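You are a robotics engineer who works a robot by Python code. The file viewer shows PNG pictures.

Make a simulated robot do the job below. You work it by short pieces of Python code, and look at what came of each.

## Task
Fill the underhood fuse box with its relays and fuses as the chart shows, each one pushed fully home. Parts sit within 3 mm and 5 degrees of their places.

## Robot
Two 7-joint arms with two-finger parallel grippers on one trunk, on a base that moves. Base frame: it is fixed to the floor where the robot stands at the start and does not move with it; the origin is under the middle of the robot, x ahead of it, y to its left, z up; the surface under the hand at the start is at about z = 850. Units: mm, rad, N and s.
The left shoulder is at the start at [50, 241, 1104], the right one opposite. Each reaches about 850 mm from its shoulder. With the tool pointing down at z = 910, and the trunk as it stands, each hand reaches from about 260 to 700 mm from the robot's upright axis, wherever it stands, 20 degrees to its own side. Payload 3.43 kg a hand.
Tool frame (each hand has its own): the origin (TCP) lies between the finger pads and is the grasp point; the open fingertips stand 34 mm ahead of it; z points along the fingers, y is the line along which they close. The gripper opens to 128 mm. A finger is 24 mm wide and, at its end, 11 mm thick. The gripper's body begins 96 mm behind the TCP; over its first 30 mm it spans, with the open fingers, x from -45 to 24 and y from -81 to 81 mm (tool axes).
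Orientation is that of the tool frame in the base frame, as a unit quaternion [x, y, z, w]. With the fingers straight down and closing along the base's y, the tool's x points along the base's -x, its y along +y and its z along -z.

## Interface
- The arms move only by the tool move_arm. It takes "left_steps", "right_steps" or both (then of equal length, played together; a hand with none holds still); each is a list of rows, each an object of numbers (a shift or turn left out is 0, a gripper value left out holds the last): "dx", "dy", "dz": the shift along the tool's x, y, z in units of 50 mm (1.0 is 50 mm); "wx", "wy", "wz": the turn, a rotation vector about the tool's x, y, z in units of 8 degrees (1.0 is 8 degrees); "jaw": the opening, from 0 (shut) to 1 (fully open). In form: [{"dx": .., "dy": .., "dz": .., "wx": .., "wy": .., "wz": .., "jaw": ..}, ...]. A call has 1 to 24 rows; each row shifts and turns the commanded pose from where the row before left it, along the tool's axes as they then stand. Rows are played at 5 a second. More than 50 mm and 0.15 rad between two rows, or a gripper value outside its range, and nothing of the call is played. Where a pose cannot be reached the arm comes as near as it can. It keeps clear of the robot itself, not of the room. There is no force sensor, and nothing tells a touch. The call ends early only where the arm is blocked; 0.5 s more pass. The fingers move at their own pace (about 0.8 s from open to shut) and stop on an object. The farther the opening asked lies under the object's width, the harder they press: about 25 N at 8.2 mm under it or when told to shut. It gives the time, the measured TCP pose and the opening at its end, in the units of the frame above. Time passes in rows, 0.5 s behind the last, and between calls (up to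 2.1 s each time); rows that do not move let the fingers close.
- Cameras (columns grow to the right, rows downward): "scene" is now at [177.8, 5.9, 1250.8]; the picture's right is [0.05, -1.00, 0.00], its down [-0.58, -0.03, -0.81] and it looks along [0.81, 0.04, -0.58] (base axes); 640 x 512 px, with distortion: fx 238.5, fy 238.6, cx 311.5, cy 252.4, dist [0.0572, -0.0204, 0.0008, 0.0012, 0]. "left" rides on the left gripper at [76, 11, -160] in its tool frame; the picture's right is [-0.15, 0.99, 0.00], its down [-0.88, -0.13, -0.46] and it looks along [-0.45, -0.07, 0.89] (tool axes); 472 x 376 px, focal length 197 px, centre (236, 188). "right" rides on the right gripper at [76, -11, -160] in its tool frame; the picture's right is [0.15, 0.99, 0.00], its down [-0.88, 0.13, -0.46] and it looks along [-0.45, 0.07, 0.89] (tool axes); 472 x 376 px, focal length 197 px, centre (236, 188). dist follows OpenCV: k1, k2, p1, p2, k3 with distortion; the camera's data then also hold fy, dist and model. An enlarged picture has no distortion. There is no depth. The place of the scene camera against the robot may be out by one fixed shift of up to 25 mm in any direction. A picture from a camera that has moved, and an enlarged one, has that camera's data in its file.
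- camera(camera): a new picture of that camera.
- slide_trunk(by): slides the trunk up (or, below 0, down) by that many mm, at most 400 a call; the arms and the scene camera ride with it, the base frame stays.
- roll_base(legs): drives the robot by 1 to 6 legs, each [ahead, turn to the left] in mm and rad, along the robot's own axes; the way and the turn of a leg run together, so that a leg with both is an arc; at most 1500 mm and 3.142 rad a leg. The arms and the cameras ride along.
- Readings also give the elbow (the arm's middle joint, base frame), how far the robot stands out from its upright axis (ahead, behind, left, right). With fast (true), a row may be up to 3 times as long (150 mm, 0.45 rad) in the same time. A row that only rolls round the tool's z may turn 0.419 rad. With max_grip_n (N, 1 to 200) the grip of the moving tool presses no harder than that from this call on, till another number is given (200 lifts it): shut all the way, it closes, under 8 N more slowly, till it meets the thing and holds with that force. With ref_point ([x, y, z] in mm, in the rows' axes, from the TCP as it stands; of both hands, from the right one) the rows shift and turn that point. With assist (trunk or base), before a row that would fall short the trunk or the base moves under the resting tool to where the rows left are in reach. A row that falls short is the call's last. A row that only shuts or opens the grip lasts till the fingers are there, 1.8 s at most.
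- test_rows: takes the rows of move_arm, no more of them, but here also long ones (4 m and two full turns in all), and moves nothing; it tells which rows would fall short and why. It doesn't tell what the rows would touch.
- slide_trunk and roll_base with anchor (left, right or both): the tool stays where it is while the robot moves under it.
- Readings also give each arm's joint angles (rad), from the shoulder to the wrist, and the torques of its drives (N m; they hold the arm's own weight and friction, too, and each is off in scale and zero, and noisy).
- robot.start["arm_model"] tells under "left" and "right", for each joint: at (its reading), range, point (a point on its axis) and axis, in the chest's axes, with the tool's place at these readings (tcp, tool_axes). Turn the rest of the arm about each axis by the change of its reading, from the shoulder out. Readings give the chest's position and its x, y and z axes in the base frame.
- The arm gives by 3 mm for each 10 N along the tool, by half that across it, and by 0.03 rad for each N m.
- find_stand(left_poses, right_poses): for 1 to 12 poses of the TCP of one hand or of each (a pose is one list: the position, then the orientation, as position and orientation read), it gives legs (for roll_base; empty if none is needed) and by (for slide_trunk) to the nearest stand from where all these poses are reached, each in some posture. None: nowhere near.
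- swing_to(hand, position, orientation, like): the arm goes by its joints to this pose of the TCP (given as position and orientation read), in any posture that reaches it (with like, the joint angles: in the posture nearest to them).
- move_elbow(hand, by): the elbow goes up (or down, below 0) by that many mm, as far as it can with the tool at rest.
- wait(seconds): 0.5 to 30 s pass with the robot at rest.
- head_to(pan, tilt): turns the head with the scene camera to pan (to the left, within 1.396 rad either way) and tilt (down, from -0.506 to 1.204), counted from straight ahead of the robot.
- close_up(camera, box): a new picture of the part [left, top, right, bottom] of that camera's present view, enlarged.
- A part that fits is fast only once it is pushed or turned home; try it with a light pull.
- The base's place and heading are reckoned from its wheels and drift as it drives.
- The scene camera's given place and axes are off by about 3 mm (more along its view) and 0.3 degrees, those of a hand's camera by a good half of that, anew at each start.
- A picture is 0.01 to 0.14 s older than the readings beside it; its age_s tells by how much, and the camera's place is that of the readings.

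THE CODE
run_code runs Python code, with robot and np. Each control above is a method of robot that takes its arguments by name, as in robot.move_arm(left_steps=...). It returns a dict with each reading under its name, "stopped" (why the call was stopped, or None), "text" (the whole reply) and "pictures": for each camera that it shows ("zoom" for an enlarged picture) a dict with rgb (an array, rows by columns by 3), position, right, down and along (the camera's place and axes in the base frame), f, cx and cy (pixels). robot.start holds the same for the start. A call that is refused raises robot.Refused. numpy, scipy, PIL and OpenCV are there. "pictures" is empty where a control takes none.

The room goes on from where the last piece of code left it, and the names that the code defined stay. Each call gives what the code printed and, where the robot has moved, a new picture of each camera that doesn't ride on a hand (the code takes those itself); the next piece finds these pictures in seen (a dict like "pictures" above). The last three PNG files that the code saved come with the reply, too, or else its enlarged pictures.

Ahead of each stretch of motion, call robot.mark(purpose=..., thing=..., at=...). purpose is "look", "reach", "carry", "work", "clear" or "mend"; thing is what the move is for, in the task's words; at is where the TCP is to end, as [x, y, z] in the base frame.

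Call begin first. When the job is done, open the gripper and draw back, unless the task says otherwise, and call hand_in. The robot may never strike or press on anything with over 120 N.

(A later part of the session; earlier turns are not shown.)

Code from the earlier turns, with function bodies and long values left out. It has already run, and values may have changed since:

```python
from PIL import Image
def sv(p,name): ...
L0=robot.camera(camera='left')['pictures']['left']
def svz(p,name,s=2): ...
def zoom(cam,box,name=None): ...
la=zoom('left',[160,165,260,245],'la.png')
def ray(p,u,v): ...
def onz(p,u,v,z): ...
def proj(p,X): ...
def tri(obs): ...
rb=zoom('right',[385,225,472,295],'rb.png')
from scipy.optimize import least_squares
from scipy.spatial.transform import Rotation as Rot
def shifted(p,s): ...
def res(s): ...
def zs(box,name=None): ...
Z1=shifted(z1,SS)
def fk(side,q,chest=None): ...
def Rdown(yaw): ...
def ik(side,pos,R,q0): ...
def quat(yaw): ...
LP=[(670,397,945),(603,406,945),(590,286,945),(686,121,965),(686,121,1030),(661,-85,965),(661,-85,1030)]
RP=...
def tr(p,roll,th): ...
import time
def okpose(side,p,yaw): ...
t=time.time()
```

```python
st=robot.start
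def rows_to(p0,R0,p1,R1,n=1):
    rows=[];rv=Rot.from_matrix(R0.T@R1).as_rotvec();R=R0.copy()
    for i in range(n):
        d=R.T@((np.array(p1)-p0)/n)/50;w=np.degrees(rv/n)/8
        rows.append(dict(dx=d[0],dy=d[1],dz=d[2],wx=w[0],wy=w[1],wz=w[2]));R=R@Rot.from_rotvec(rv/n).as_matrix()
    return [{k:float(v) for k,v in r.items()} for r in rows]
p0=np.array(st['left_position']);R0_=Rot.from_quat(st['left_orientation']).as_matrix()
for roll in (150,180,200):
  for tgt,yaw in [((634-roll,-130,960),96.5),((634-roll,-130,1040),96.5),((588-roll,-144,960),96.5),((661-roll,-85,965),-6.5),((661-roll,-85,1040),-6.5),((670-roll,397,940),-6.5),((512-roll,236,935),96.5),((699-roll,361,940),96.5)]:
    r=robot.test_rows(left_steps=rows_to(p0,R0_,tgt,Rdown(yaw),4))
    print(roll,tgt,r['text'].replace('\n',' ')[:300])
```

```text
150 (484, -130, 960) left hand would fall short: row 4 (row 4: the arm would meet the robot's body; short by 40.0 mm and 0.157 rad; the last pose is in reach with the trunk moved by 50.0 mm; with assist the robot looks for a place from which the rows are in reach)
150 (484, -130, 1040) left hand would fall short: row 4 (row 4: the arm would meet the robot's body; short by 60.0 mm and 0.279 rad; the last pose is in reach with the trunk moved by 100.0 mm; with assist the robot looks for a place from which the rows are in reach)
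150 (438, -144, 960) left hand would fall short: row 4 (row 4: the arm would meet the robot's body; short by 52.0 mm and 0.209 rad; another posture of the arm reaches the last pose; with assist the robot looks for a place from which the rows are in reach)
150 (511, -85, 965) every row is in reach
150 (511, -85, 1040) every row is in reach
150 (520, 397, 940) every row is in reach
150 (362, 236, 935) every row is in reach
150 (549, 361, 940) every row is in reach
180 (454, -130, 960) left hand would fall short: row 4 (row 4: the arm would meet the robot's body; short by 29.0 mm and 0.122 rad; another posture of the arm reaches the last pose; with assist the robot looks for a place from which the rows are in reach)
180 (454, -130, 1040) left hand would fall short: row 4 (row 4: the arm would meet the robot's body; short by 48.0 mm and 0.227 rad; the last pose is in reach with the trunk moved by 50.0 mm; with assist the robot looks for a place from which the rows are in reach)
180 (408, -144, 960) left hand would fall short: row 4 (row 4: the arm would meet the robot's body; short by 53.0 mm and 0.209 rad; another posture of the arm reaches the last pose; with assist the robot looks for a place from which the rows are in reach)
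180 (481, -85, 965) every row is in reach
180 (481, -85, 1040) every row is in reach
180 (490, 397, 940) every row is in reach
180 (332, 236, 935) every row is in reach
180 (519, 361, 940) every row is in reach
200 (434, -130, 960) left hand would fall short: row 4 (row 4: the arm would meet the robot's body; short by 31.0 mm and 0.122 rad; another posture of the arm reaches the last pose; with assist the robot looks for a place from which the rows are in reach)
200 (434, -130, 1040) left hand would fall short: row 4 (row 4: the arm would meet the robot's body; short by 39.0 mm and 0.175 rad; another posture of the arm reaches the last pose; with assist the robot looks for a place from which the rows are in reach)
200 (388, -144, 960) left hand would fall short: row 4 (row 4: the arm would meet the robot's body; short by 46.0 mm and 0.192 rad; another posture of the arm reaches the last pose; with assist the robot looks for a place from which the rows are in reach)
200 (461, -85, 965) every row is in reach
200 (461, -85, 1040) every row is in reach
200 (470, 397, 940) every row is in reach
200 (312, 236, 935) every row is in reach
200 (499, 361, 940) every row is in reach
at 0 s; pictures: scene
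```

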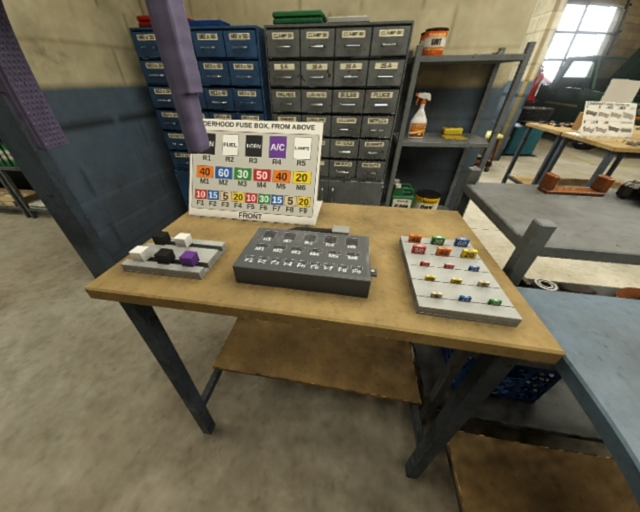

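```python
def okL(tgt,yaw):
    r=robot.test_rows(left_steps=rows_to(p0,R0_,tgt,Rdown(yaw),4))
    return int('every row' in r['text'])
for t in (0,60,100):
  for x in (400,440,480):
    print(t,x,[[okL((x,-y,z-t),96.5) for y in (80,100,120,140,160,180)] for z in (960,1030)])
```

```text
0 400 [[1, 1, 0, 0, 0, 0], [1, 1, 0, 0, 0, 0]]
0 440 [[1, 1, 0, 0, 0, 0], [1, 1, 0, 0, 0, 0]]
0 480 [[1, 1, 0, 0, 0, 0], [1, 0, 0, 0, 0, 0]]
60 400 [[1, 1, 0, 0, 0, 0], [1, 1, 0, 0, 0, 0]]
60 440 [[1, 1, 1, 0, 0, 0], [1, 1, 0, 0, 0, 0]]
60 480 [[1, 1, 0, 0, 0, 0], [1, 1, 0, 0, 0, 0]]
100 400 [[1, 1, 1, 0, 0, 0], [1, 1, 0, 0, 0, 0]]
100 440 [[1, 1, 1, 0, 0, 0], [1, 1, 0, 0, 0, 0]]
100 480 [[1, 1, 1, 0, 0, 0], [1, 1, 0, 0, 0, 0]]
at 0 s; pictures: scene
```

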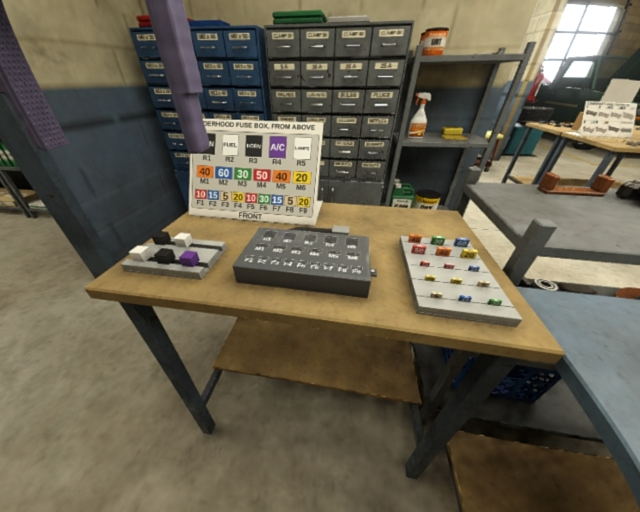

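```python
robot.mark(purpose='reach',thing='black relay',at=[574,177,1226])
r=robot.roll_base(legs=[[170,0]])
print(r['text'])
last=r
```

```text
clock: 1.8
left_position: [575.1, 176.9, 1225.5]
left_orientation: [0.0, 1.0, 0.0, 0.0]
left_gripper_width: 128.0
left_joint angles: [2.478, 0.508, -1.761, 1.316, -0.846, 2.011, -2.246]
left_joint torques: [7.4, -0.26, 6.05, -3.69, 0.02, 0.08, 0.05]
left_elbow: [394.2, 375.4, 1321.6]
right_position: [492.9, -508.8, 1152.4]
right_orientation: [0.0, 1.0, 0.0, 0.001]
right_gripper_width: 128.1
right_joint angles: [2.194, -0.113, 1.34, 1.491, 0.946, 1.871, 1.592]
right_joint torques: [10.77, -3.33, -4.32, -2.86, -0.05, 0.01, 0.08]
right_elbow: [470.5, -223.5, 1288.0]
trunk travel left (down, up): [-275.0, 126.0]
robot x, y, heading: [170.3, 1.2, 0.002]
stands out: [452.0, 280.0, 443.0, 589.0]
chest position: [171.3, 0.7, 1104.4]
chest axes: [[1.0, 0.0005, -0.0003], [-0.0005, 1.0, 0.0], [0.0003, 0.0, 1.0]]
head pan, tilt: [0.054, 0.621]
at 2 s; pictures: scene
```

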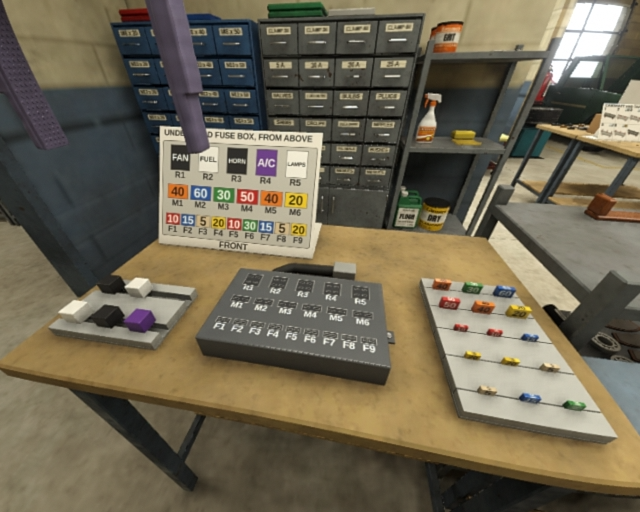

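```python
L1=robot.camera(camera='left')['pictures']['left'];svz(L1,'L1.png')
print({k:v for k,v in L1.items() if k!='rgb'})
s1a=zs([200,262,300,342],'s1a.png');s1b=zs([50,265,160,353],'s1b.png')
s1c=zs([290,275,390,355]);
print({k:v for k,v in s1a.items() if k!='rgb'})
```

```text
{'position': array([ 499.6,  187.8, 1386.3]), 'right': array([0.15, 0.99, 0.  ]), 'down': array([ 0.88, -0.13,  0.45]), 'along': array([ 0.45, -0.06, -0.89]), 'f': 197.1, 'cx': 236.0, 'cy': 188.0, 'age_s': 0.02}
{'position': array([ 339.55,  -13.03, 1249.94]), 'right': array([ 0.05, -1.  ,  0.  ]), 'down': array([-0.58, -0.03, -0.81]), 'along': array([ 0.81,  0.04, -0.58]), 'f': 1538.5, 'cx': 713.1, 'cy': -61.0, 'age_s': 0.022}
at 2 s; pictures: L1.png, s1a.png, s1b.png
```

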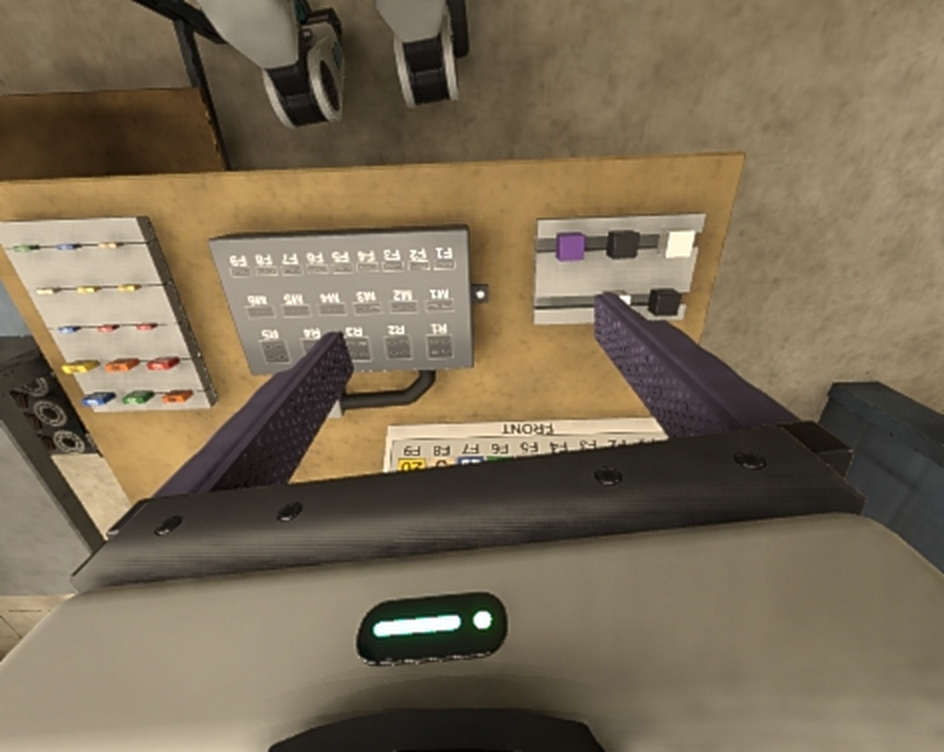

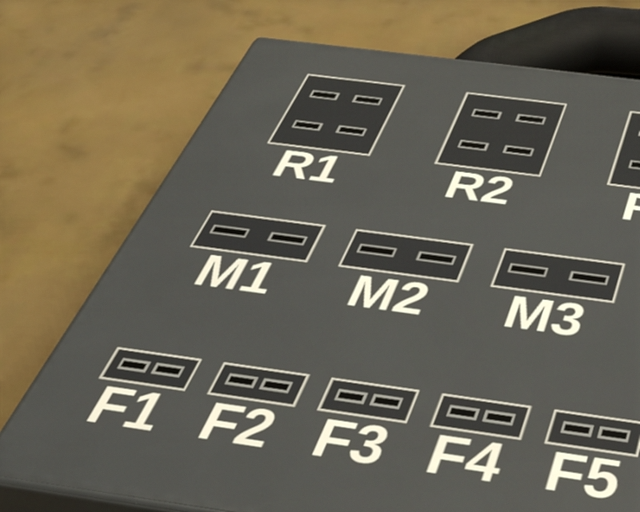

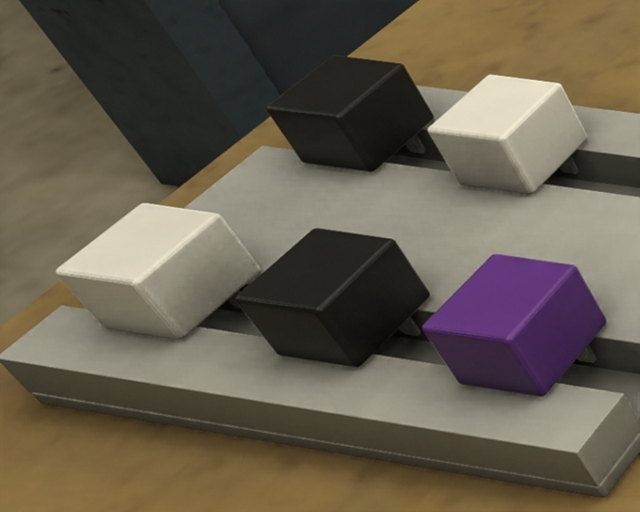

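```python
import cv2
def Rz(deg): return Rot.from_euler('z',deg,degrees=True).as_matrix()
def rectify(p,c,yaw,hx,hy,res=0.1,gray=False):
    # picture: up = +x of frame, left = +y
    xs=np.arange(hx,-hx-1e-6,-res);ys=np.arange(hy,-hy-1e-6,-res)
    X,Y=np.meshgrid(xs,ys,indexing='ij')
    P=np.stack([X.ravel(),Y.ravel(),0*X.ravel()],1)@Rz(yaw).T+np.array(c)
    uv=proj(p,P).astype(np.float32)-PO
    im=p['rgb']
    if gray: im=cv2.cvtColor(im,cv2.COLOR_RGB2GRAY).astype(np.float32)
    return cv2.remap(im,uv[:,0].reshape(X.shape),uv[:,1].reshape(X.shape),cv2.INTER_CUBIC,borderValue=0)
PO=np.float32(0.0)
l1a=zoom('left',[170,110,250,190]);l1b=zoom('left',[100,110,180,190]);l1c=zoom('left',[265,100,355,170])
for p in (l1a,l1b,l1c):print(p['f'],p['cx'],p['cy'],p['rgb'].shape)
A=rectify(s1a,(630,95,931.5),-6.5,75,60,0.15);B=rectify(l1a,(630,95,931.5),-6.5,75,60,0.15)
Image.fromarray(np.hstack([A,B])).save('a.png')
sv(l1c,'b.png')
```

```text
926.2 358.2 366.6 (376, 472, 3)
926.2 687.2 366.6 (376, 472, 3)
1033.5 -152.1 466.0 (376, 472, 3)
at 2 s; pictures: a.png, b.png
```

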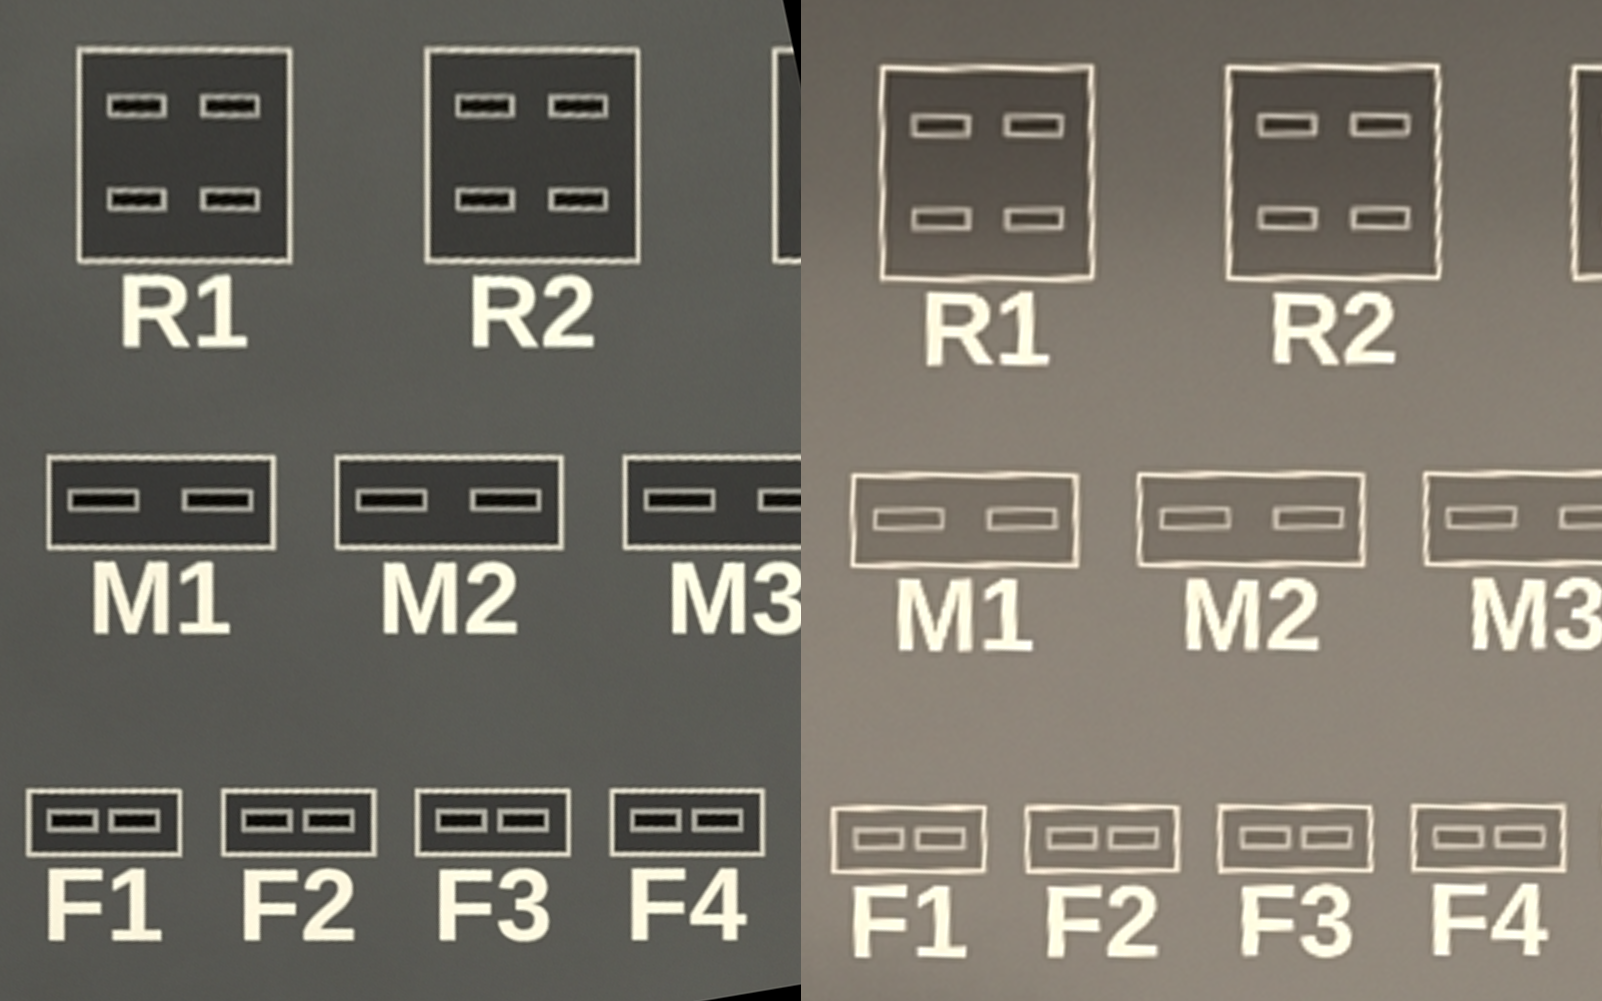

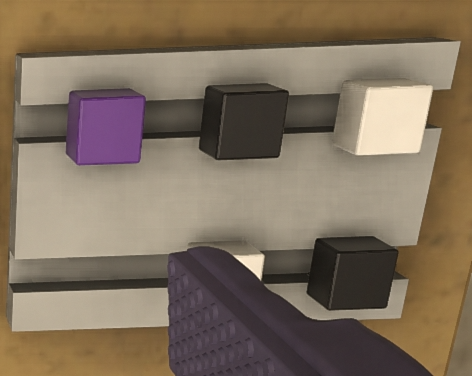

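```python
PO=np.float32(0.5)
fa=zoom('left',[140,155,200,203]);fb=zoom('left',[280,138,340,186])
def up(p,s=2): return cv2.resize(p['rgb'],None,fx=s,fy=s,interpolation=cv2.INTER_CUBIC)
def gam(im,g=0.6): return (255*(im/255.)**g).astype(np.uint8)
def toolpose(r,side): return np.array(r[side+'_position']),Rot.from_quat(r[side+'_orientation']).as_matrix()
P,Rt=toolpose(last,'left')
ims=[]
for p,sg in ((fa,-1),(fb,1)):
    im=gam(up(p)).copy()
    for X in [(12,64*sg,34),(-12,64*sg,34),(0,64*sg,34),(12,75*sg,34),(12,64*sg,14)]:
        u,v=proj(p,P+Rt@np.array(X))[0]*2; cv2.circle(im,(int(u),int(v)),3,(0,255,0),1)
    ims.append(im)
Image.fromarray(np.hstack(ims)).save('a.png')
for p in (L0,L1): print(np.c_[p['right'],p['down'],p['along']].round(4).tolist())
```

```text
[[0.1454, 0.881, 0.4502], [0.9893, -0.1293, -0.0666], [-0.0005, 0.455, -0.8905]]
[[0.1458, 0.8809, 0.4502], [0.9893, -0.1307, -0.0646], [0.0019, 0.4548, -0.8905]]
at 2 s; pictures: a.png
```

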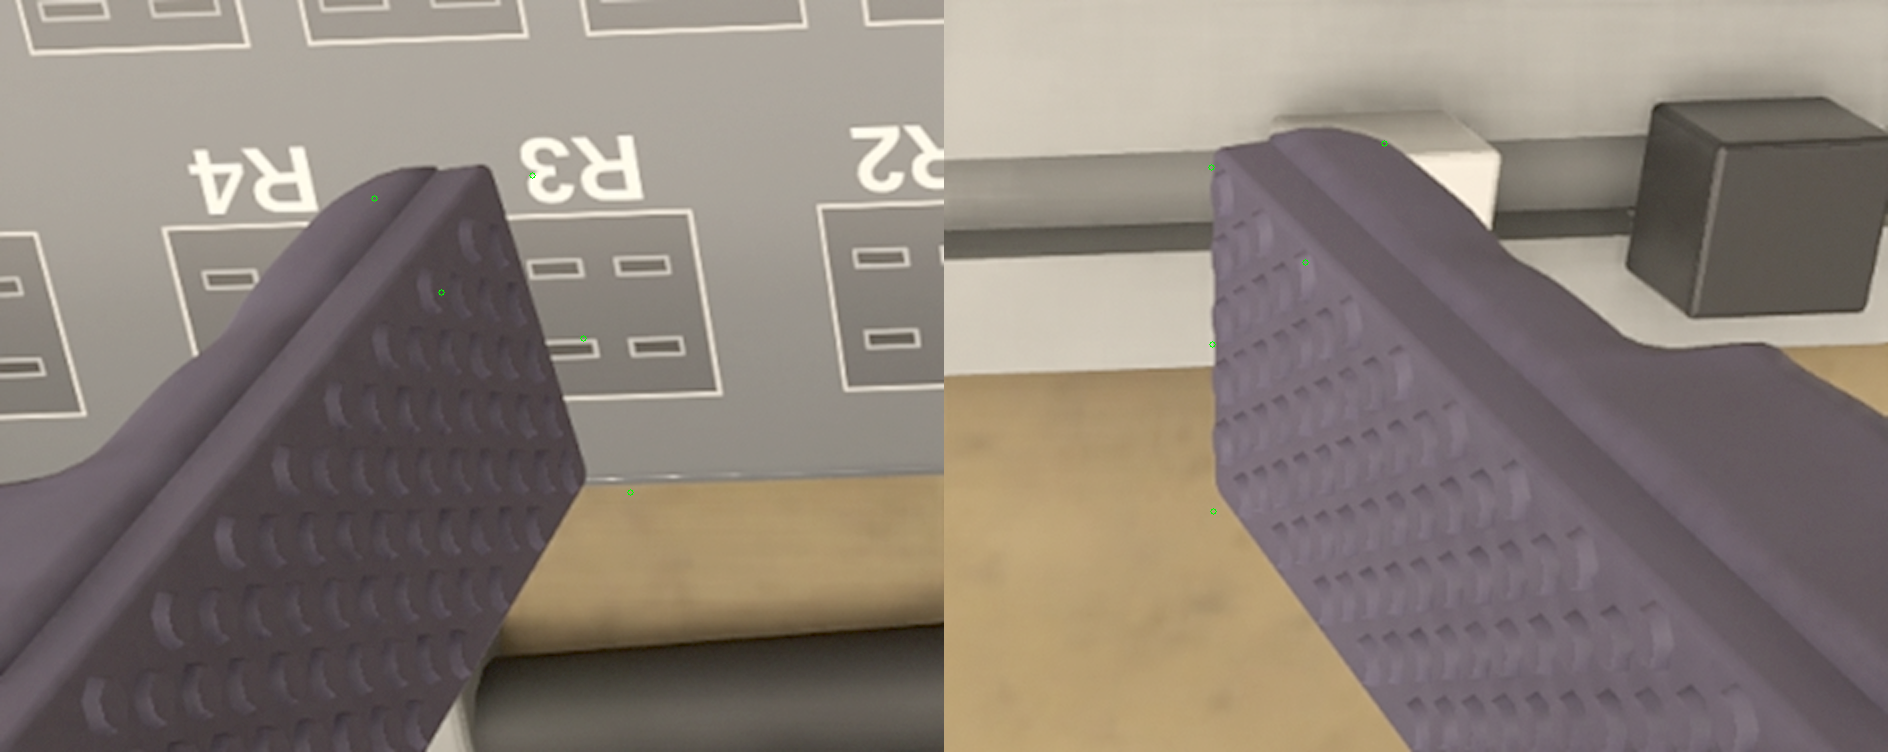

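```python
from scipy.ndimage import map_coordinates, gaussian_filter
# ---- box model (box frame: x away from robot, y left, origin at the middle of the M row)
SOCK={}
for i in range(5): SOCK['R%d'%(i+1)]=np.array([52.,(2-i)*52.,0])
for i in range(6): SOCK['M%d'%(i+1)]=np.array([0.,(2.5-i)*43.,0])
for i in range(9): SOCK['F%d'%(i+1)]=np.array([-48.,(4-i)*29.1,0])
OUT={'R':(16,16),'M':(6.95,16.95),'F':(4.9,11.5)}
def camR(p): 
    M=np.c_[p['right'],p['down'],p['along']];U,_,V=np.linalg.svd(M);return U@V
def samp(im,uv): return map_coordinates(im,[uv[...,1]-0.5,uv[...,0]-0.5],order=1,mode='nearest')
def gray(p): return p['rgb'].astype(float).mean(2)
def inside(p,uv,m=3):
    h,w=p['rgb'].shape[:2];return (uv[...,0]>m)&(uv[...,0]<w-m)&(uv[...,1]>m)&(uv[...,1]<h-m)
def find_socket(p,name,Bp,BR,rng=3.0):
    # returns (pixel of centre, score, offset in box frame) by matching the white outline
    hx,hy=OUT[name[0]];c=SOCK[name];res=0.1
    xs=np.arange(-hx-rng-1.5,hx+rng+1.5+1e-6,res);ys=np.arange(-hy-rng-1.5,hy+rng+1.5+1e-6,res)
    X,Y=np.meshgrid(xs,ys,indexing='ij')
    W=(np.stack([X.ravel(),Y.ravel(),0*X.ravel()],1)+c)@BR.T+Bp
    if ((W-p['position'])@p['along']).min()<10: return None
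    uv=proj(p,W).reshape(X.shape+(2,))
    cor=proj(p,(np.array([[hx,hy,0],[hx,-hy,0],[-hx,hy,0],[-hx,-hy,0]])+c)@BR.T+Bp)
    if not inside(p,cor,4).all(): return None
    I=samp(gray(p),uv).astype(np.float32);I=I-gaussian_filter(I,8)
    n=int(round(rng/res));Xt=X[n:-n,n:-n];Yt=Y[n:-n,n:-n]
    d=np.maximum(np.abs(Xt)-hx,np.abs(Yt)-hy);T=np.exp(-(d/0.4)**2).astype(np.float32);T=T-gaussian_filter(T,8)
    M=(np.abs(d)<1.2).astype(np.float32)
    T=(T-T[M>0].mean())*M
    C=cv2.matchTemplate(I,T,cv2.TM_CCORR);E=cv2.matchTemplate(I*I,M,cv2.TM_CCORR)
    i,j=np.unravel_index(C.argmax(),C.shape)
    if i in(0,2*n) or j in (0,2*n): return None
    sc=C[i,j]/np.sqrt(E[i,j]*(T*T).sum())
    di=0.5*(C[i-1,j]-C[i+1,j])/(C[i-1,j]-2*C[i,j]+C[i+1,j]);dj=0.5*(C[i,j-1]-C[i,j+1])/(C[i,j-1]-2*C[i,j]+C[i,j+1])
    off=np.array([(i+di-n)*res,(j+dj-n)*res,0])
    return proj(p,(c+off)@BR.T+Bp)[0],float(sc),off
Bp=np.array([622.,23.5,931.5]);BR=Rz(-6.5)
for nm,p in [('s1a',s1a),('s1c',s1c),('l1a',l1a),('l1b',l1b),('Z1',Z1),('la',la),('rb',rb)]:
    o=[]
    for k in SOCK:
        f=find_socket(p,k,Bp,BR,5)
        if f and f[1]>0.6:o.append('%s %.2f (%.2f %.2f)'%(k,f[1],f[2][0],f[2][1]))
    print(nm,'; '.join(o))
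```

```text
s1a R1 0.76 (-0.57 0.11); R2 0.76 (-0.58 -0.08); M1 0.79 (-0.61 0.14); M2 0.78 (-0.60 -0.05); M3 0.78 (-0.59 -0.21); F1 0.84 (-0.63 -0.21); F2 0.82 (-0.61 -0.28); F3 0.84 (-0.60 -0.30); F4 0.81 (-0.58 -0.33)
s1c R3 0.79 (-0.62 -0.32); R4 0.74 (-0.62 -0.46); R5 0.71 (-0.63 -0.58); M4 0.77 (-0.64 -0.45); M5 0.77 (-0.63 -0.59); M6 0.76 (-0.61 -0.72); F6 0.81 (-0.62 -0.44); F7 0.84 (-0.60 -0.47); F8 0.80 (-0.59 -0.45); F9 0.82 (-0.57 -0.46)
l1a R1 0.65 (-2.81 0.36); R2 0.66 (-2.68 0.39); R3 0.62 (-2.54 0.23); M1 0.72 (-2.83 0.19); M2 0.72 (-2.72 0.23); M3 0.72 (-2.61 0.26); F1 0.79 (-2.80 -0.35); F2 0.76 (-2.71 -0.24); F3 0.79 (-2.63 -0.13); F4 0.76 (-2.56 -0.02); F5 0.79 (-2.49 0.12)
l1b R3 0.62 (-2.54 0.23); R5 0.67 (-2.30 0.77); M4 0.72 (-2.49 0.31); M5 0.72 (-2.38 0.35); M6 0.73 (-2.29 0.46); F5 0.79 (-2.48 0.11); F6 0.75 (-2.40 0.25); F7 0.78 (-2.31 0.39); F8 0.76 (-2.22 0.53); F9 0.79 (-2.13 0.76)
Z1 F1 0.64 (0.43 -0.42); F2 0.63 (0.41 -0.40); F3 0.64 (0.45 -0.40); F4 0.63 (0.46 -0.36); F5 0.65 (0.49 -0.32); F6 0.64 (0.48 -0.28); F7 0.64 (0.51 -0.21); F8 0.63 (0.51 -0.12); F9 0.64 (0.53 -0.03)
la R2 0.65 (-0.70 0.16); R3 0.60 (-0.41 0.24); R4 0.66 (-0.15 0.32); M1 0.67 (-1.07 0.01); M2 0.65 (-0.83 0.01); M3 0.66 (-0.55 -0.02); M4 0.69 (-0.35 -0.06); M5 0.67 (-0.16 -0.08); F1 0.71 (-1.02 -0.59); F2 0.72 (-0.85 -0.62); F3 0.73 (-0.68 -0.44); F4 0.71 (-0.56 -0.29); F5 0.74 (-0.39 -0.30); F6 0.71 (-0.23 -0.31)
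rb M1 0.64 (0.78 0.03); M2 0.67 (1.01 0.12); M3 0.62 (1.26 -0.00); F1 0.71 (0.81 -0.94); F2 0.72 (0.97 -0.72); F3 0.73 (1.13 -0.42); F4 0.72 (1.29 -0.19); F5 0.72 (1.45 -0.04); F6 0.72 (1.62 0.04); F7 0.67 (1.79 0.26)
at 2 s; pictures: none, as the robot has not moved
```

```python
for i in range(9): SOCK['F%d'%(i+1)]=np.array([-48.,(4-i)*29.0,0])
def box_obs(ps,Bp,BR,rng=4,thr=0.58,skip=()):
    obs=[]
    for p in ps:
        for k in SOCK:
            if k in skip: continue
            f=find_socket(p,k,Bp,BR,rng)
            if f and f[1]>thr: obs.append((p,k,f[0]))
    return obs
def fit_box(obs,Bp,BR,tiltw=30.,zprior=None):
    def f(x):
        R=Rot.from_rotvec(x[3:]/100).as_matrix()@BR;o=[]
        for p,k,uv in obs:
            X=Bp+x[:3]+R@SOCK[k];o+=list((proj(p,X)[0]-uv)*((X-p['position'])@p['along'])/p['f'])
        o+=list(R[:2,2]*tiltw)
        if zprior is not None:o.append((Bp[2]+x[2]-zprior[0])*zprior[1])
        return o
    s=least_squares(f,np.zeros(6),loss='soft_l1',f_scale=0.1)
    return Bp+s.x[:3],Rot.from_rotvec(s.x[3:]/100).as_matrix()@BR,float(np.std(s.fun[:2*len(obs)]))
def ypr(R): return Rot.from_matrix(R).as_euler('ZYX',degrees=True)
for nm,ps in [('s1',[s1a,s1c]),('l1',[l1a,l1b]),('la',[la]),('rb',[rb]),('Z1',[Z1])]:
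    ob=box_obs(ps,Bp,BR,5,0.55);a,b,e=fit_box(ob,Bp,BR,3);print(nm,len(ob),a,ypr(b),round(e,3))
# ---- rounded cuboid silhouettes
def sil_points(p,c,R,dims,r,n=9,internal=False,margin=0.12):
    h=np.array(dims)/2-r;cam=R.T@(np.array(p['position'])-c);out=[]
    for a in range(3):
        b,d=[i for i in range(3) if i!=a]
        for sb in(-1,1):
            for sd in(-1,1):
                vb=sb*cam[b]>h[b];vd=sd*cam[d]>h[d]
                if vb==vd and not(internal and vb): continue
                for t in np.linspace(-1+margin,1-margin,n):
                    q=np.zeros(3);q[a]=t*h[a];q[b]=sb*h[b];q[d]=sd*h[d]
                    e=np.zeros(3);e[a]=1
                    m=np.zeros(3);m[b]=sb;m[d]=sd
                    if vb and vd: nn=m/np.sqrt(2)
                    else:
                        nn=np.cross(e,cam-q);nn/=np.linalg.norm(nn)
                        if nn@m<0:nn=-nn
                    out.append((q/h,nn,e,(a,sb,sd)))
    return out
def occluded(p,X,occ):
    # occ: list of (centre,R,half)
    o=np.array(p['position']);res=np.zeros(len(X),bool)
    for c,R,h in occ:
        a=R.T@(o-c);b=(X-c)@R;d=b-a
        with np.errstate(divide='ignore',invalid='ignore'):
            t1=(-h-a)/d;t2=(h-a)/d
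        tn=np.minimum(t1,t2).max(1);tf=np.maximum(t1,t2).min(1)
        res|=(tn<tf)&(tn<1.0)&(tf>0)
    return res
def fit_cub(ps,c,R,dims,r,free=(0,1,5),occ=(),rngs=(3,1.5,0.7,0.5),prior=None,n=11,skip=None,draw=None,minstr=3.0,internal=False):
    # parameters: shift x,y,z (part axes), turn x,y,z (deg), dims x,y,z
    c=np.array(c,float);R=R.copy();dims=np.array(dims,float);c0,R0,d0=c.copy(),R.copy(),dims.copy();free=list(free)
    def pose(x):
        z=np.zeros(9);z[free]=x;return c0+R0@z[:3],R0@Rot.from_rotvec(np.radians(z[3:6])).as_matrix(),d0+z[6:]
    x=np.zeros(len(free))
    ims=[np.stack([gaussian_filter(np.sqrt(p['rgb'][...,k].astype(float)+4)*16,0.8) for k in range(3)]) for p in ps]
    for rng in rngs:
        c,R,dims=pose(x);data=[]
        for p,im in zip(ps,ims):
            sp=sil_points(p,c,R,dims,r,n,internal)
            if skip: sp=[s for s in sp if not skip(p,s[3])]
            Q=np.array([s[0] for s in sp]);N=np.array([s[1] for s in sp]);E=np.array([s[2] for s in sp])
            X=(Q*(dims/2-r)+r*N)@R.T+c;uv=proj(p,X);t=proj(p,X+E@R.T*0.1)-uv;t/=np.linalg.norm(t,axis=1)[:,None]
            nn=np.c_[-t[:,1],t[:,0]];sc=p['f']/((X-p['position'])@p['along'])
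            ok=inside(p,uv,5)&~occluded(p,X,occ)
            s=np.arange(-rng,rng+1e-6,0.04)
            G=0
            for k in range(3):
                v=0
                for tt in(-0.4,-0.2,0,0.2,0.4):
                    P=uv[:,None]+nn[:,None]*(s[None,:,None]*sc[:,None,None])+t[:,None]*(tt*sc[:,None,None])
                    v=v+(samp(im[k],P+0.7*nn[:,None])-samp(im[k],P-0.7*nn[:,None]))/5
                G=G+v*v
            G=np.sqrt(G);j=(G*np.exp(-0.5*(s/rng/0.9)**2)).argmax(1)
            for _ in range(12):
                ii=np.arange(len(j));jm=np.clip(j-1,0,len(s)-1);jp=np.clip(j+1,0,len(s)-1)
                j=np.where(G[ii,jm]>G[ii,j],jm,np.where(G[ii,jp]>G[ii,j],jp,j))
            g=G[np.arange(len(j)),j];ok&=(j>0)&(j<len(s)-1)&(g>minstr)
            m=uv+nn*(s[j]*sc)[:,None]
            data.append((p,Q[ok],N[ok],m[ok],nn[ok],sc[ok],np.minimum(1,g[ok]/15)))
        def f(x):
            c,R,dims=pose(x);o=[]
            for p,Q,N,m,nn,sc,w in data:
                if len(Q):o.append(((proj(p,(Q*(dims/2-r)+r*N)@R.T+c)-m)*nn).sum(1)/sc*w)
            o.append(x*(0.01 if prior is None else np.array(prior)))
            return np.concatenate(o)
        s_=least_squares(f,x,loss='cauchy',f_scale=max(0.1,rng/6));x=s_.x
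    c,R,dims=pose(x);rs=s_.fun[:-len(free)]
    if draw is not None:
        for p,Q,N,m,nn,sc,w in data:
            sp=sil_points(p,c,R,dims,r,25,True,0.0);uv=proj(p,np.array([s[0]*(dims/2-r)+r*s[1] for s in sp])@R.T+c)
            lo=np.maximum(uv.min(0)-25,0).astype(int);hi=np.minimum(uv.max(0)+25,p['rgb'].shape[1::-1]).astype(int)
            k=440/max(hi-lo);im=gam(cv2.resize(p['rgb'][lo[1]:hi[1],lo[0]:hi[0]],None,fx=k,fy=k,interpolation=cv2.INTER_CUBIC),0.7).copy()
            for u in (uv-lo)*k-0.5: cv2.circle(im,(int(u[0]*16),int(u[1]*16)),8,(0,255,255),-1,cv2.LINE_AA,4)
            for u in (m-lo)*k-0.5: cv2.circle(im,(int(u[0]*16),int(u[1]*16)),32,(255,0,255),1,cv2.LINE_AA,4)
            t=np.zeros((444,444,3),np.uint8);t[:im.shape[0],:im.shape[1]]=im;draw.append(t)
    return c,R,dims,dict(n=len(rs),inl=int((np.abs(rs)<0.2).sum()),mad=round(float(np.median(np.abs(rs))),3))
def sheet(ts,name,cols=4):
    ts=list(ts);cols=min(cols,len(ts))
    while len(ts)%cols: ts.append(np.zeros_like(ts[0]))
    Image.fromarray(np.vstack([np.hstack(ts[i:i+cols]) for i in range(0,len(ts),cols)])).save(name)
REL={'w1':(603,406),'k1':(595.5,345.5),'p':(589,286),'k2':(670,397),'w2':(664.5,338)}
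dr=[]
for k,(x,y) in REL.items():
    c,R,d,info=fit_cub([s1b],(x,y,917),Rz(-6.5),(28,28,25),1.0,free=(0,1,5,6,7,8),draw=dr);print(k,'scene',c,ypr(R),d,info)
    if k!='w2':
        c,R,d,info=fit_cub([l1c],(x-2,y,917),Rz(-6.5),(28,28,25),1.0,free=(0,1,5,6,7,8),draw=dr);print(k,'left',c,ypr(R),d,info)
sheet(dr,'a.png',3)
```

```text
s1 19 [620.39  23.08 932.62] [-6.39  0.23  0.13] 0.021
l1 21 [619.6   23.95 931.2 ] [-6.32  0.01  0.12] 0.054
la 15 [621.46  23.57 931.67] [-6.21  0.04 -0.  ] 0.052
rb 10 [624.35  24.97 930.54] [-6.18 -0.07 -0.01] 0.055
Z1 13 [621.92  23.22 931.72] [-6.32  0.24  0.12] 0.011
w1 scene [604.52 409.25 917.  ] [-6.7  0.   0. ] [27.87 28.1  25.43] {'n': 65, 'inl': 60, 'mad': 0.028}
w1 left [602.25 407.95 917.  ] [-6.35  0.    0.  ] [26.98 27.91 25.23] {'n': 61, 'inl': 58, 'mad': 0.055}
k1 scene [597.56 349.2  917.  ] [-6.36  0.    0.  ] [27.66 27.56 25.66] {'n': 65, 'inl': 58, 'mad': 0.023}
k1 left [595.13 348.39 917.  ] [-6.33  0.    0.  ] [27.61 27.27 26.45] {'n': 65, 'inl': 63, 'mad': 0.052}
p scene [590.72 289.18 917.  ] [-6.39  0.    0.  ] [27.58 27.57 25.85] {'n': 66, 'inl': 63, 'mad': 0.021}
p left [588.52 288.81 917.  ] [-6.36  0.    0.  ] [27.61 27.44 27.03] {'n': 60, 'inl': 59, 'mad': 0.035}
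k2 scene [673.88 400.96 917.  ] [-6.19  0.    0.  ] [27.71 27.27 25.4 ] {'n': 63, 'inl': 63, 'mad': 0.023}
k2 left [671.29 400.31 917.  ] [-6.45  0.    0.  ] [27.48 27.4  25.81] {'n': 66, 'inl': 66, 'mad': 0.023}
w2 scene [667.12 341.05 917.  ] [-6.41  0.    0.  ] [27.99 27.75 25.67] {'n': 59, 'inl': 50, 'mad': 0.039}
at 2 s; pictures: a.png
```

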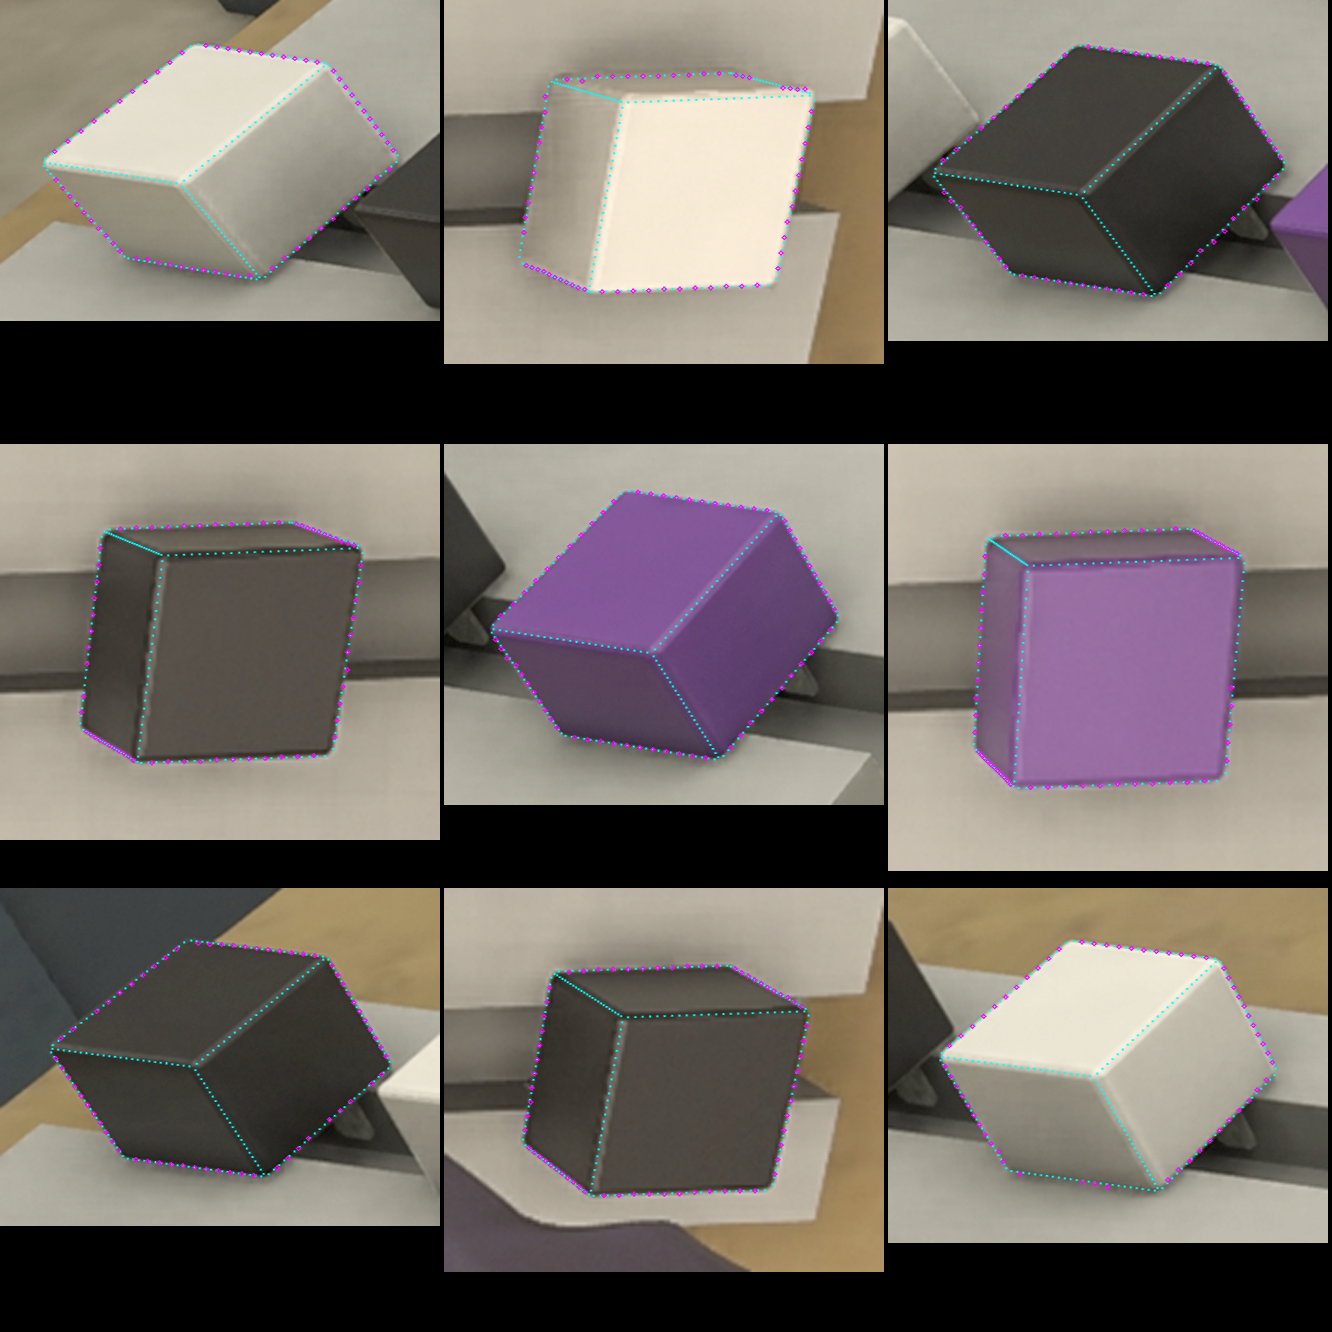

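```python
CMD={s:list(toolpose(last,s)) for s in ('left','right')}
LOG=[]
def play(side,poses,jaws=None,**kw):
    # poses: list of (position,R); jaws: list of openings in mm or None
    global last
    p,R=CMD[side];rows=[]
    for i,(p1,R1) in enumerate(poses):
        d=R.T@(np.array(p1)-p)/50;w=np.degrees(Rot.from_matrix(R.T@R1).as_rotvec())/8
        row=dict(dx=d[0],dy=d[1],dz=d[2],wx=w[0],wy=w[1],wz=w[2])
        if jaws is not None and jaws[i] is not None: row['jaw']=jaws[i]/128.
        rows.append({k:round(float(v),5) for k,v in row.items()});p,R=np.array(p1,float),R1
    if kw.pop('test',False): return robot.test_rows(**{side+'_steps':rows})['text']
    r=robot.move_arm(**{side+'_steps':rows},**kw);last=r
    CMD[side]=[p,R];mp,mR=toolpose(r,side)
    LOG.append((side,p,R,r))
    print('t=%.1f'%r['clock'],side,'cmd',p,'meas-cmd',mp-p,'rot(deg)',np.degrees(Rot.from_matrix(mR@R.T).as_rotvec()),'w',r[side+'_gripper_width'],'chest',r['chest position'],'STOPPED: '+str(r['stopped']) if r['stopped'] else '')
    return r
def bez(P,t):
    P=[np.array(p,float) for p in P]
    while len(P)>1:P=[a*(1-t)+b*t for a,b in zip(P[:-1],P[1:])]
    return P[0]
def curve(side,ctrl,R1=None,n=None,vmax=45.,start=None,nmin=3):
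    # Bezier from the commanded pose over ctrl, eased at both ends
    p0,R0=start if start else CMD[side]
    if R1 is None:R1=R0
    pts=np.array([bez([p0]+list(ctrl),t) for t in np.linspace(0,1,400)]);s=np.r_[0,np.cumsum(np.linalg.norm(np.diff(pts,axis=0),axis=1))]
    rv=Rot.from_matrix(R0.T@R1).as_rotvec()
    def prof(n):
        v=np.sin(np.pi*(np.arange(n)+0.5)/n);v=np.minimum(v,0.75);return np.cumsum(v)/v.sum(),v.max()/v.sum()
    if n is None:
        n=nmin
        while prof(n)[1]*s[-1]>vmax or prof(n)[1]*np.linalg.norm(rv)>0.14:n+=1
    return [(np.array([np.interp(u*s[-1],s,pts[:,k]) for k in range(3)]),R0@Rot.from_rotvec(rv*u).as_matrix()) for u in prof(n)[0]]
YAW=-6.35
RL=Rdown(YAW+90)
tgt=np.array([595.3,348.4,982])
path=curve('left',[(590,320,1150),tgt+[0,0,80],tgt],RL)
print(len(path),play('left',path,test=True))
robot.mark(purpose='reach',thing='black relay',at=[595.3,348.4,943])
r=play('left',path,[None]*3+[42]*(len(path)-3))
print(r['text'])
L2=robot.camera(camera='left')['pictures']['left'];svz(L2,'a.png')
```

```text
14 every row is in reach
t=4.9 left cmd [595.3 348.4 982. ] meas-cmd [-1.7  0.8  1. ] rot(deg) [0.   0.   0.03] w 42.1 chest [171.5, 0.7, 1104.4] 
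clock: 4.9
left_position: [593.6, 349.2, 983.0]
left_orientation: [-0.667, 0.745, 0.0, 0.0]
left_gripper_width: 42.1
left_joint angles: [2.347, 1.098, -2.175, 1.827, -1.227, 1.595, -1.052]
left_joint torques: [6.64, -3.52, 8.74, -2.77, 0.12, 0.02, 0.03]
left_elbow: [340.6, 510.9, 1205.9]
right_position: [493.2, -508.7, 1152.7]
right_orientation: [-0.001, 1.0, 0.0, 0.001]
right_gripper_width: 128.1
right_joint angles: [2.194, -0.113, 1.339, 1.491, 0.946, 1.871, 1.592]
right_joint torques: [10.88, -2.7, -4.28, -2.65, 0.01, -0.03, 0.05]
right_elbow: [470.5, -223.5, 1288.0]
left joints allow a turn about the tool's z of: [1.92, -4.014]
trunk travel left (down, up): [-275.0, 126.0]
robot x, y, heading: [170.9, -1.2, -0.002]
stands out: [490.0, 280.0, 580.0, 589.0]
chest position: [171.5, 0.7, 1104.4]
chest axes: [[1.0, 0.0005, 0.0001], [-0.0005, 1.0, 0.0], [-0.0001, 0.0, 1.0]]
head pan, tilt: [0.054, 0.621]
at 5 s; pictures: scene, a.png
```

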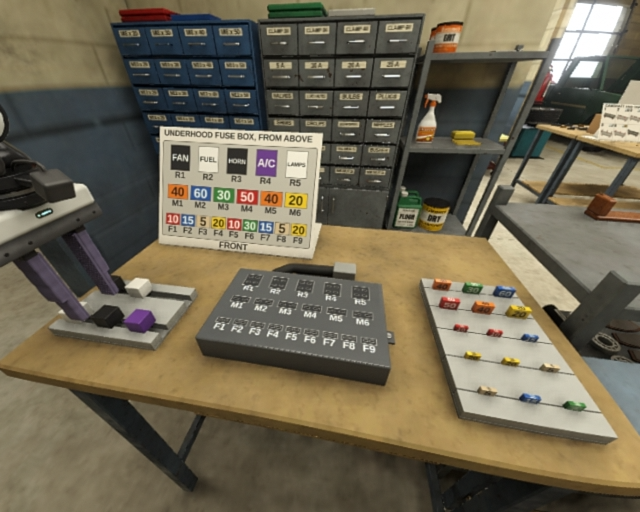

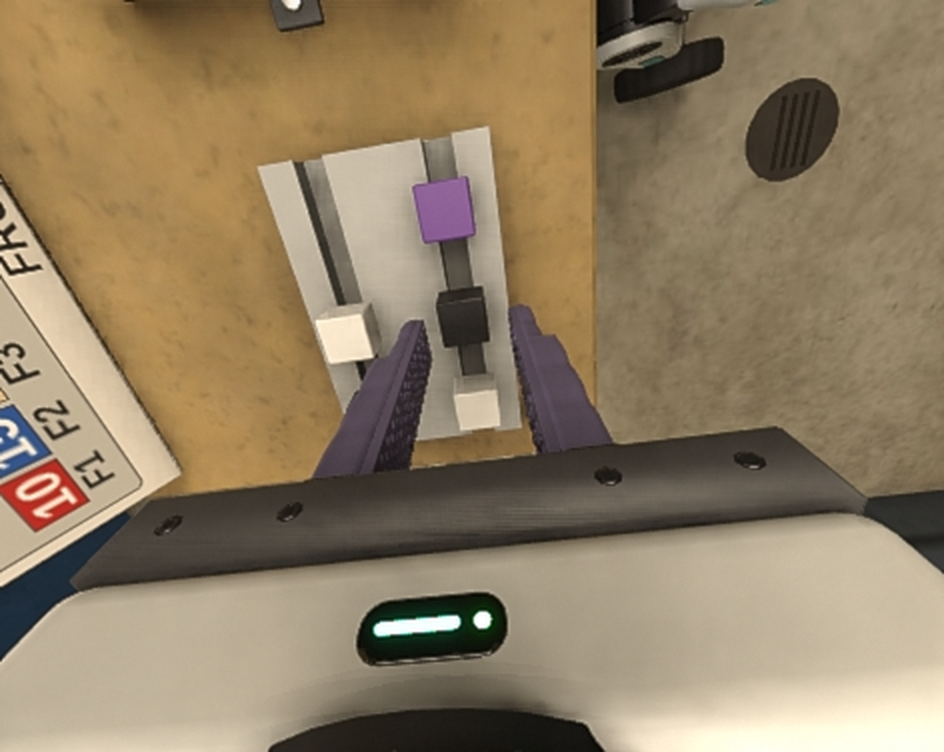

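```python
h1=zoom('left',[194,132,273,195]);print(h1['f'],h1['position'])
Image.fromarray(gam(up(h1,3))).save('a.png')
h1s=zs([40,265,150,353],'b.png')
P,Rt=toolpose(last,'left');print(Rt.T@(h1['position']-P),(Rt.T@camR(h1)).round(4).tolist())
```

```text
1176.1 [ 575.9  274.2 1144.6]
[  76.49    9.33 -161.6 ] [[-0.1476, -0.881, -0.4495], [0.9891, -0.1314, -0.0672], [0.0002, -0.4545, 0.8907]]
at 5 s; pictures: a.png, b.png
```

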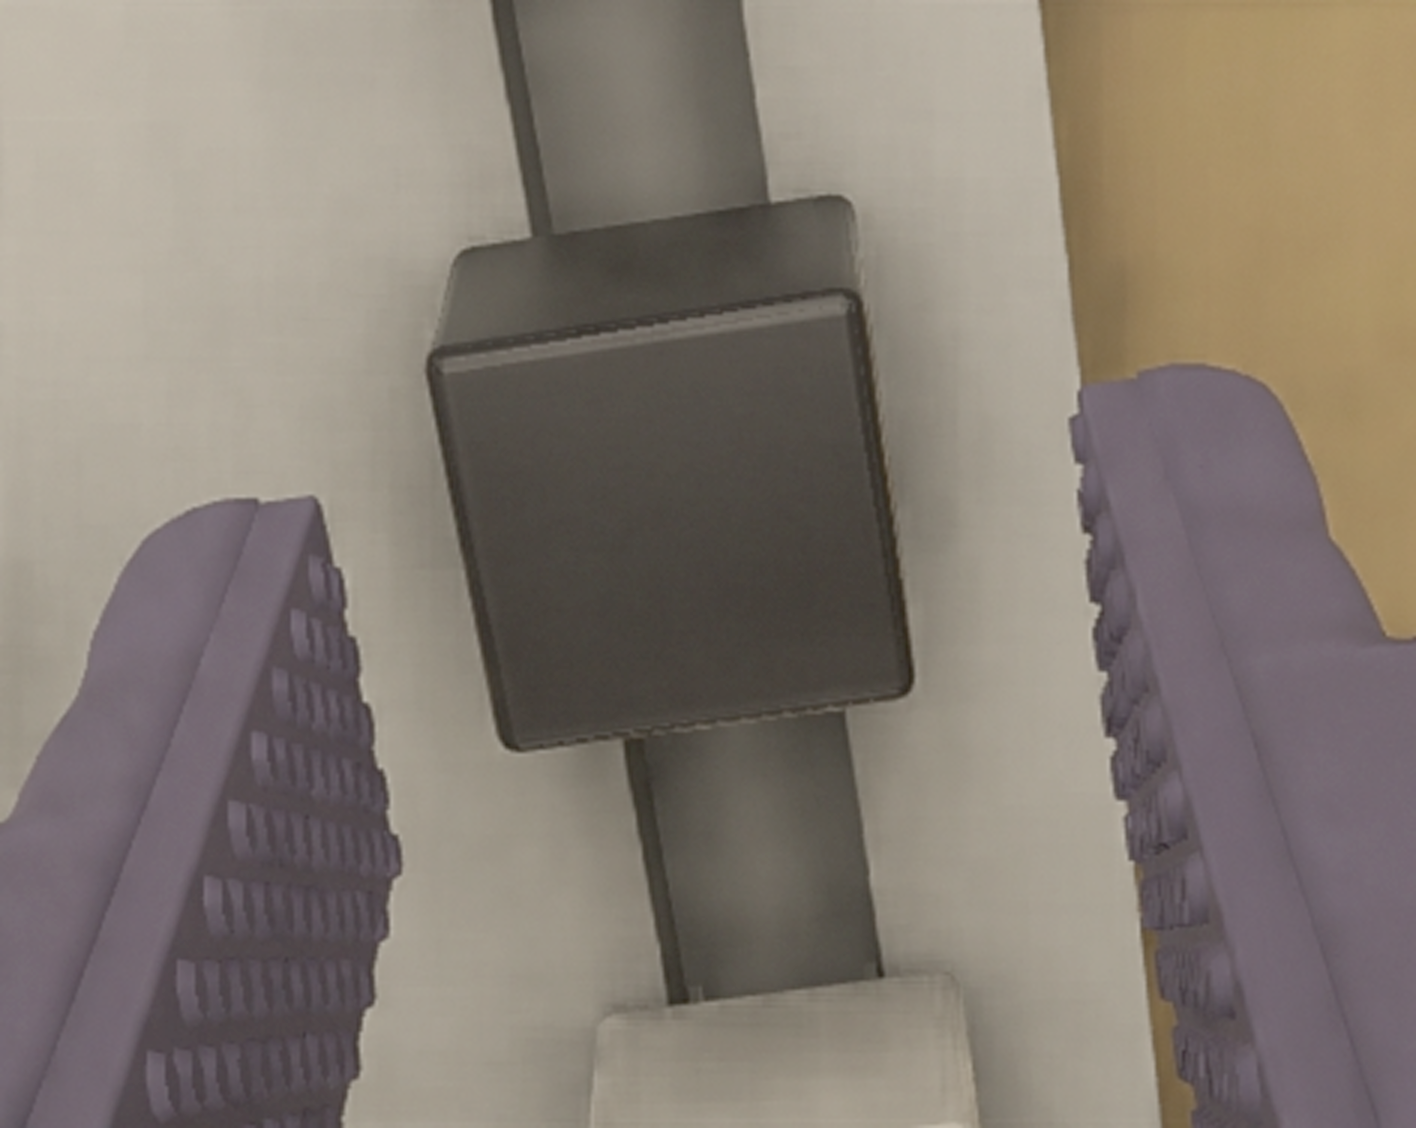

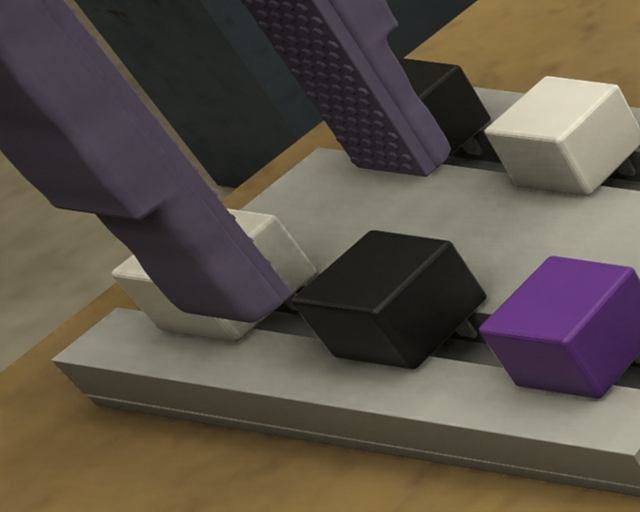

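```python
def orth(M): U,_,V=np.linalg.svd(M);return U@V
RC={'left':orth(np.array([[-0.1463,-0.8809,-0.4501],[0.9893,-0.1303,-0.0663],[0.0,-0.4548,0.8906]]))}
RC['right']=np.diag([1,-1,1])@RC['left']@np.diag([-1,1,1])
CP={'left':np.array([75.8,10.7,-160.8]),'right':np.array([75.8,-10.7,-160.8])}
def intool(p,side,cp=None,rc=None):
    q=dict(p);R=RC[side] if rc is None else rc
    q['position']=CP[side].copy() if cp is None else cp;q['right'],q['down'],q['along']=R[:,0],R[:,1],R[:,2];return q
cal=[(fa,(487/2,166/2),1,-1,128.0),(fa,(585/2,480/2),-1,-1,128.0),(fb,(272/2,151/2),1,1,128.0),(fb,(273/2,487/2),-1,1,128.0),(h1,(317/3,495/3),1,-1,42.1),(h1,(1081/3,389/3),1,1,42.1)]
def calres(x,side,cal):
    rc=Rz(x[5])@RC[side];o=[]
    for p,uv,sx,sy,w in cal:
        o+=list((proj(intool(p,side,CP[side]+x[:3],rc),[sx*x[3],sy*(w/2+x[4]),34])[0]-uv)/p['f']*210)
    return o
s=least_squares(calres,[0,0,0,12,0.5,0],args=('left',cal));print(s.x,s.fun)
```

```text
[-2.52  1.75  2.12 11.64  0.87  0.03] [ 0.02  0.    0.07 -0.15  0.01 -0.09  0.1   0.12 -0.09  0.15 -0.11 -0.03]
at 5 s; pictures: none, as the robot has not moved
```

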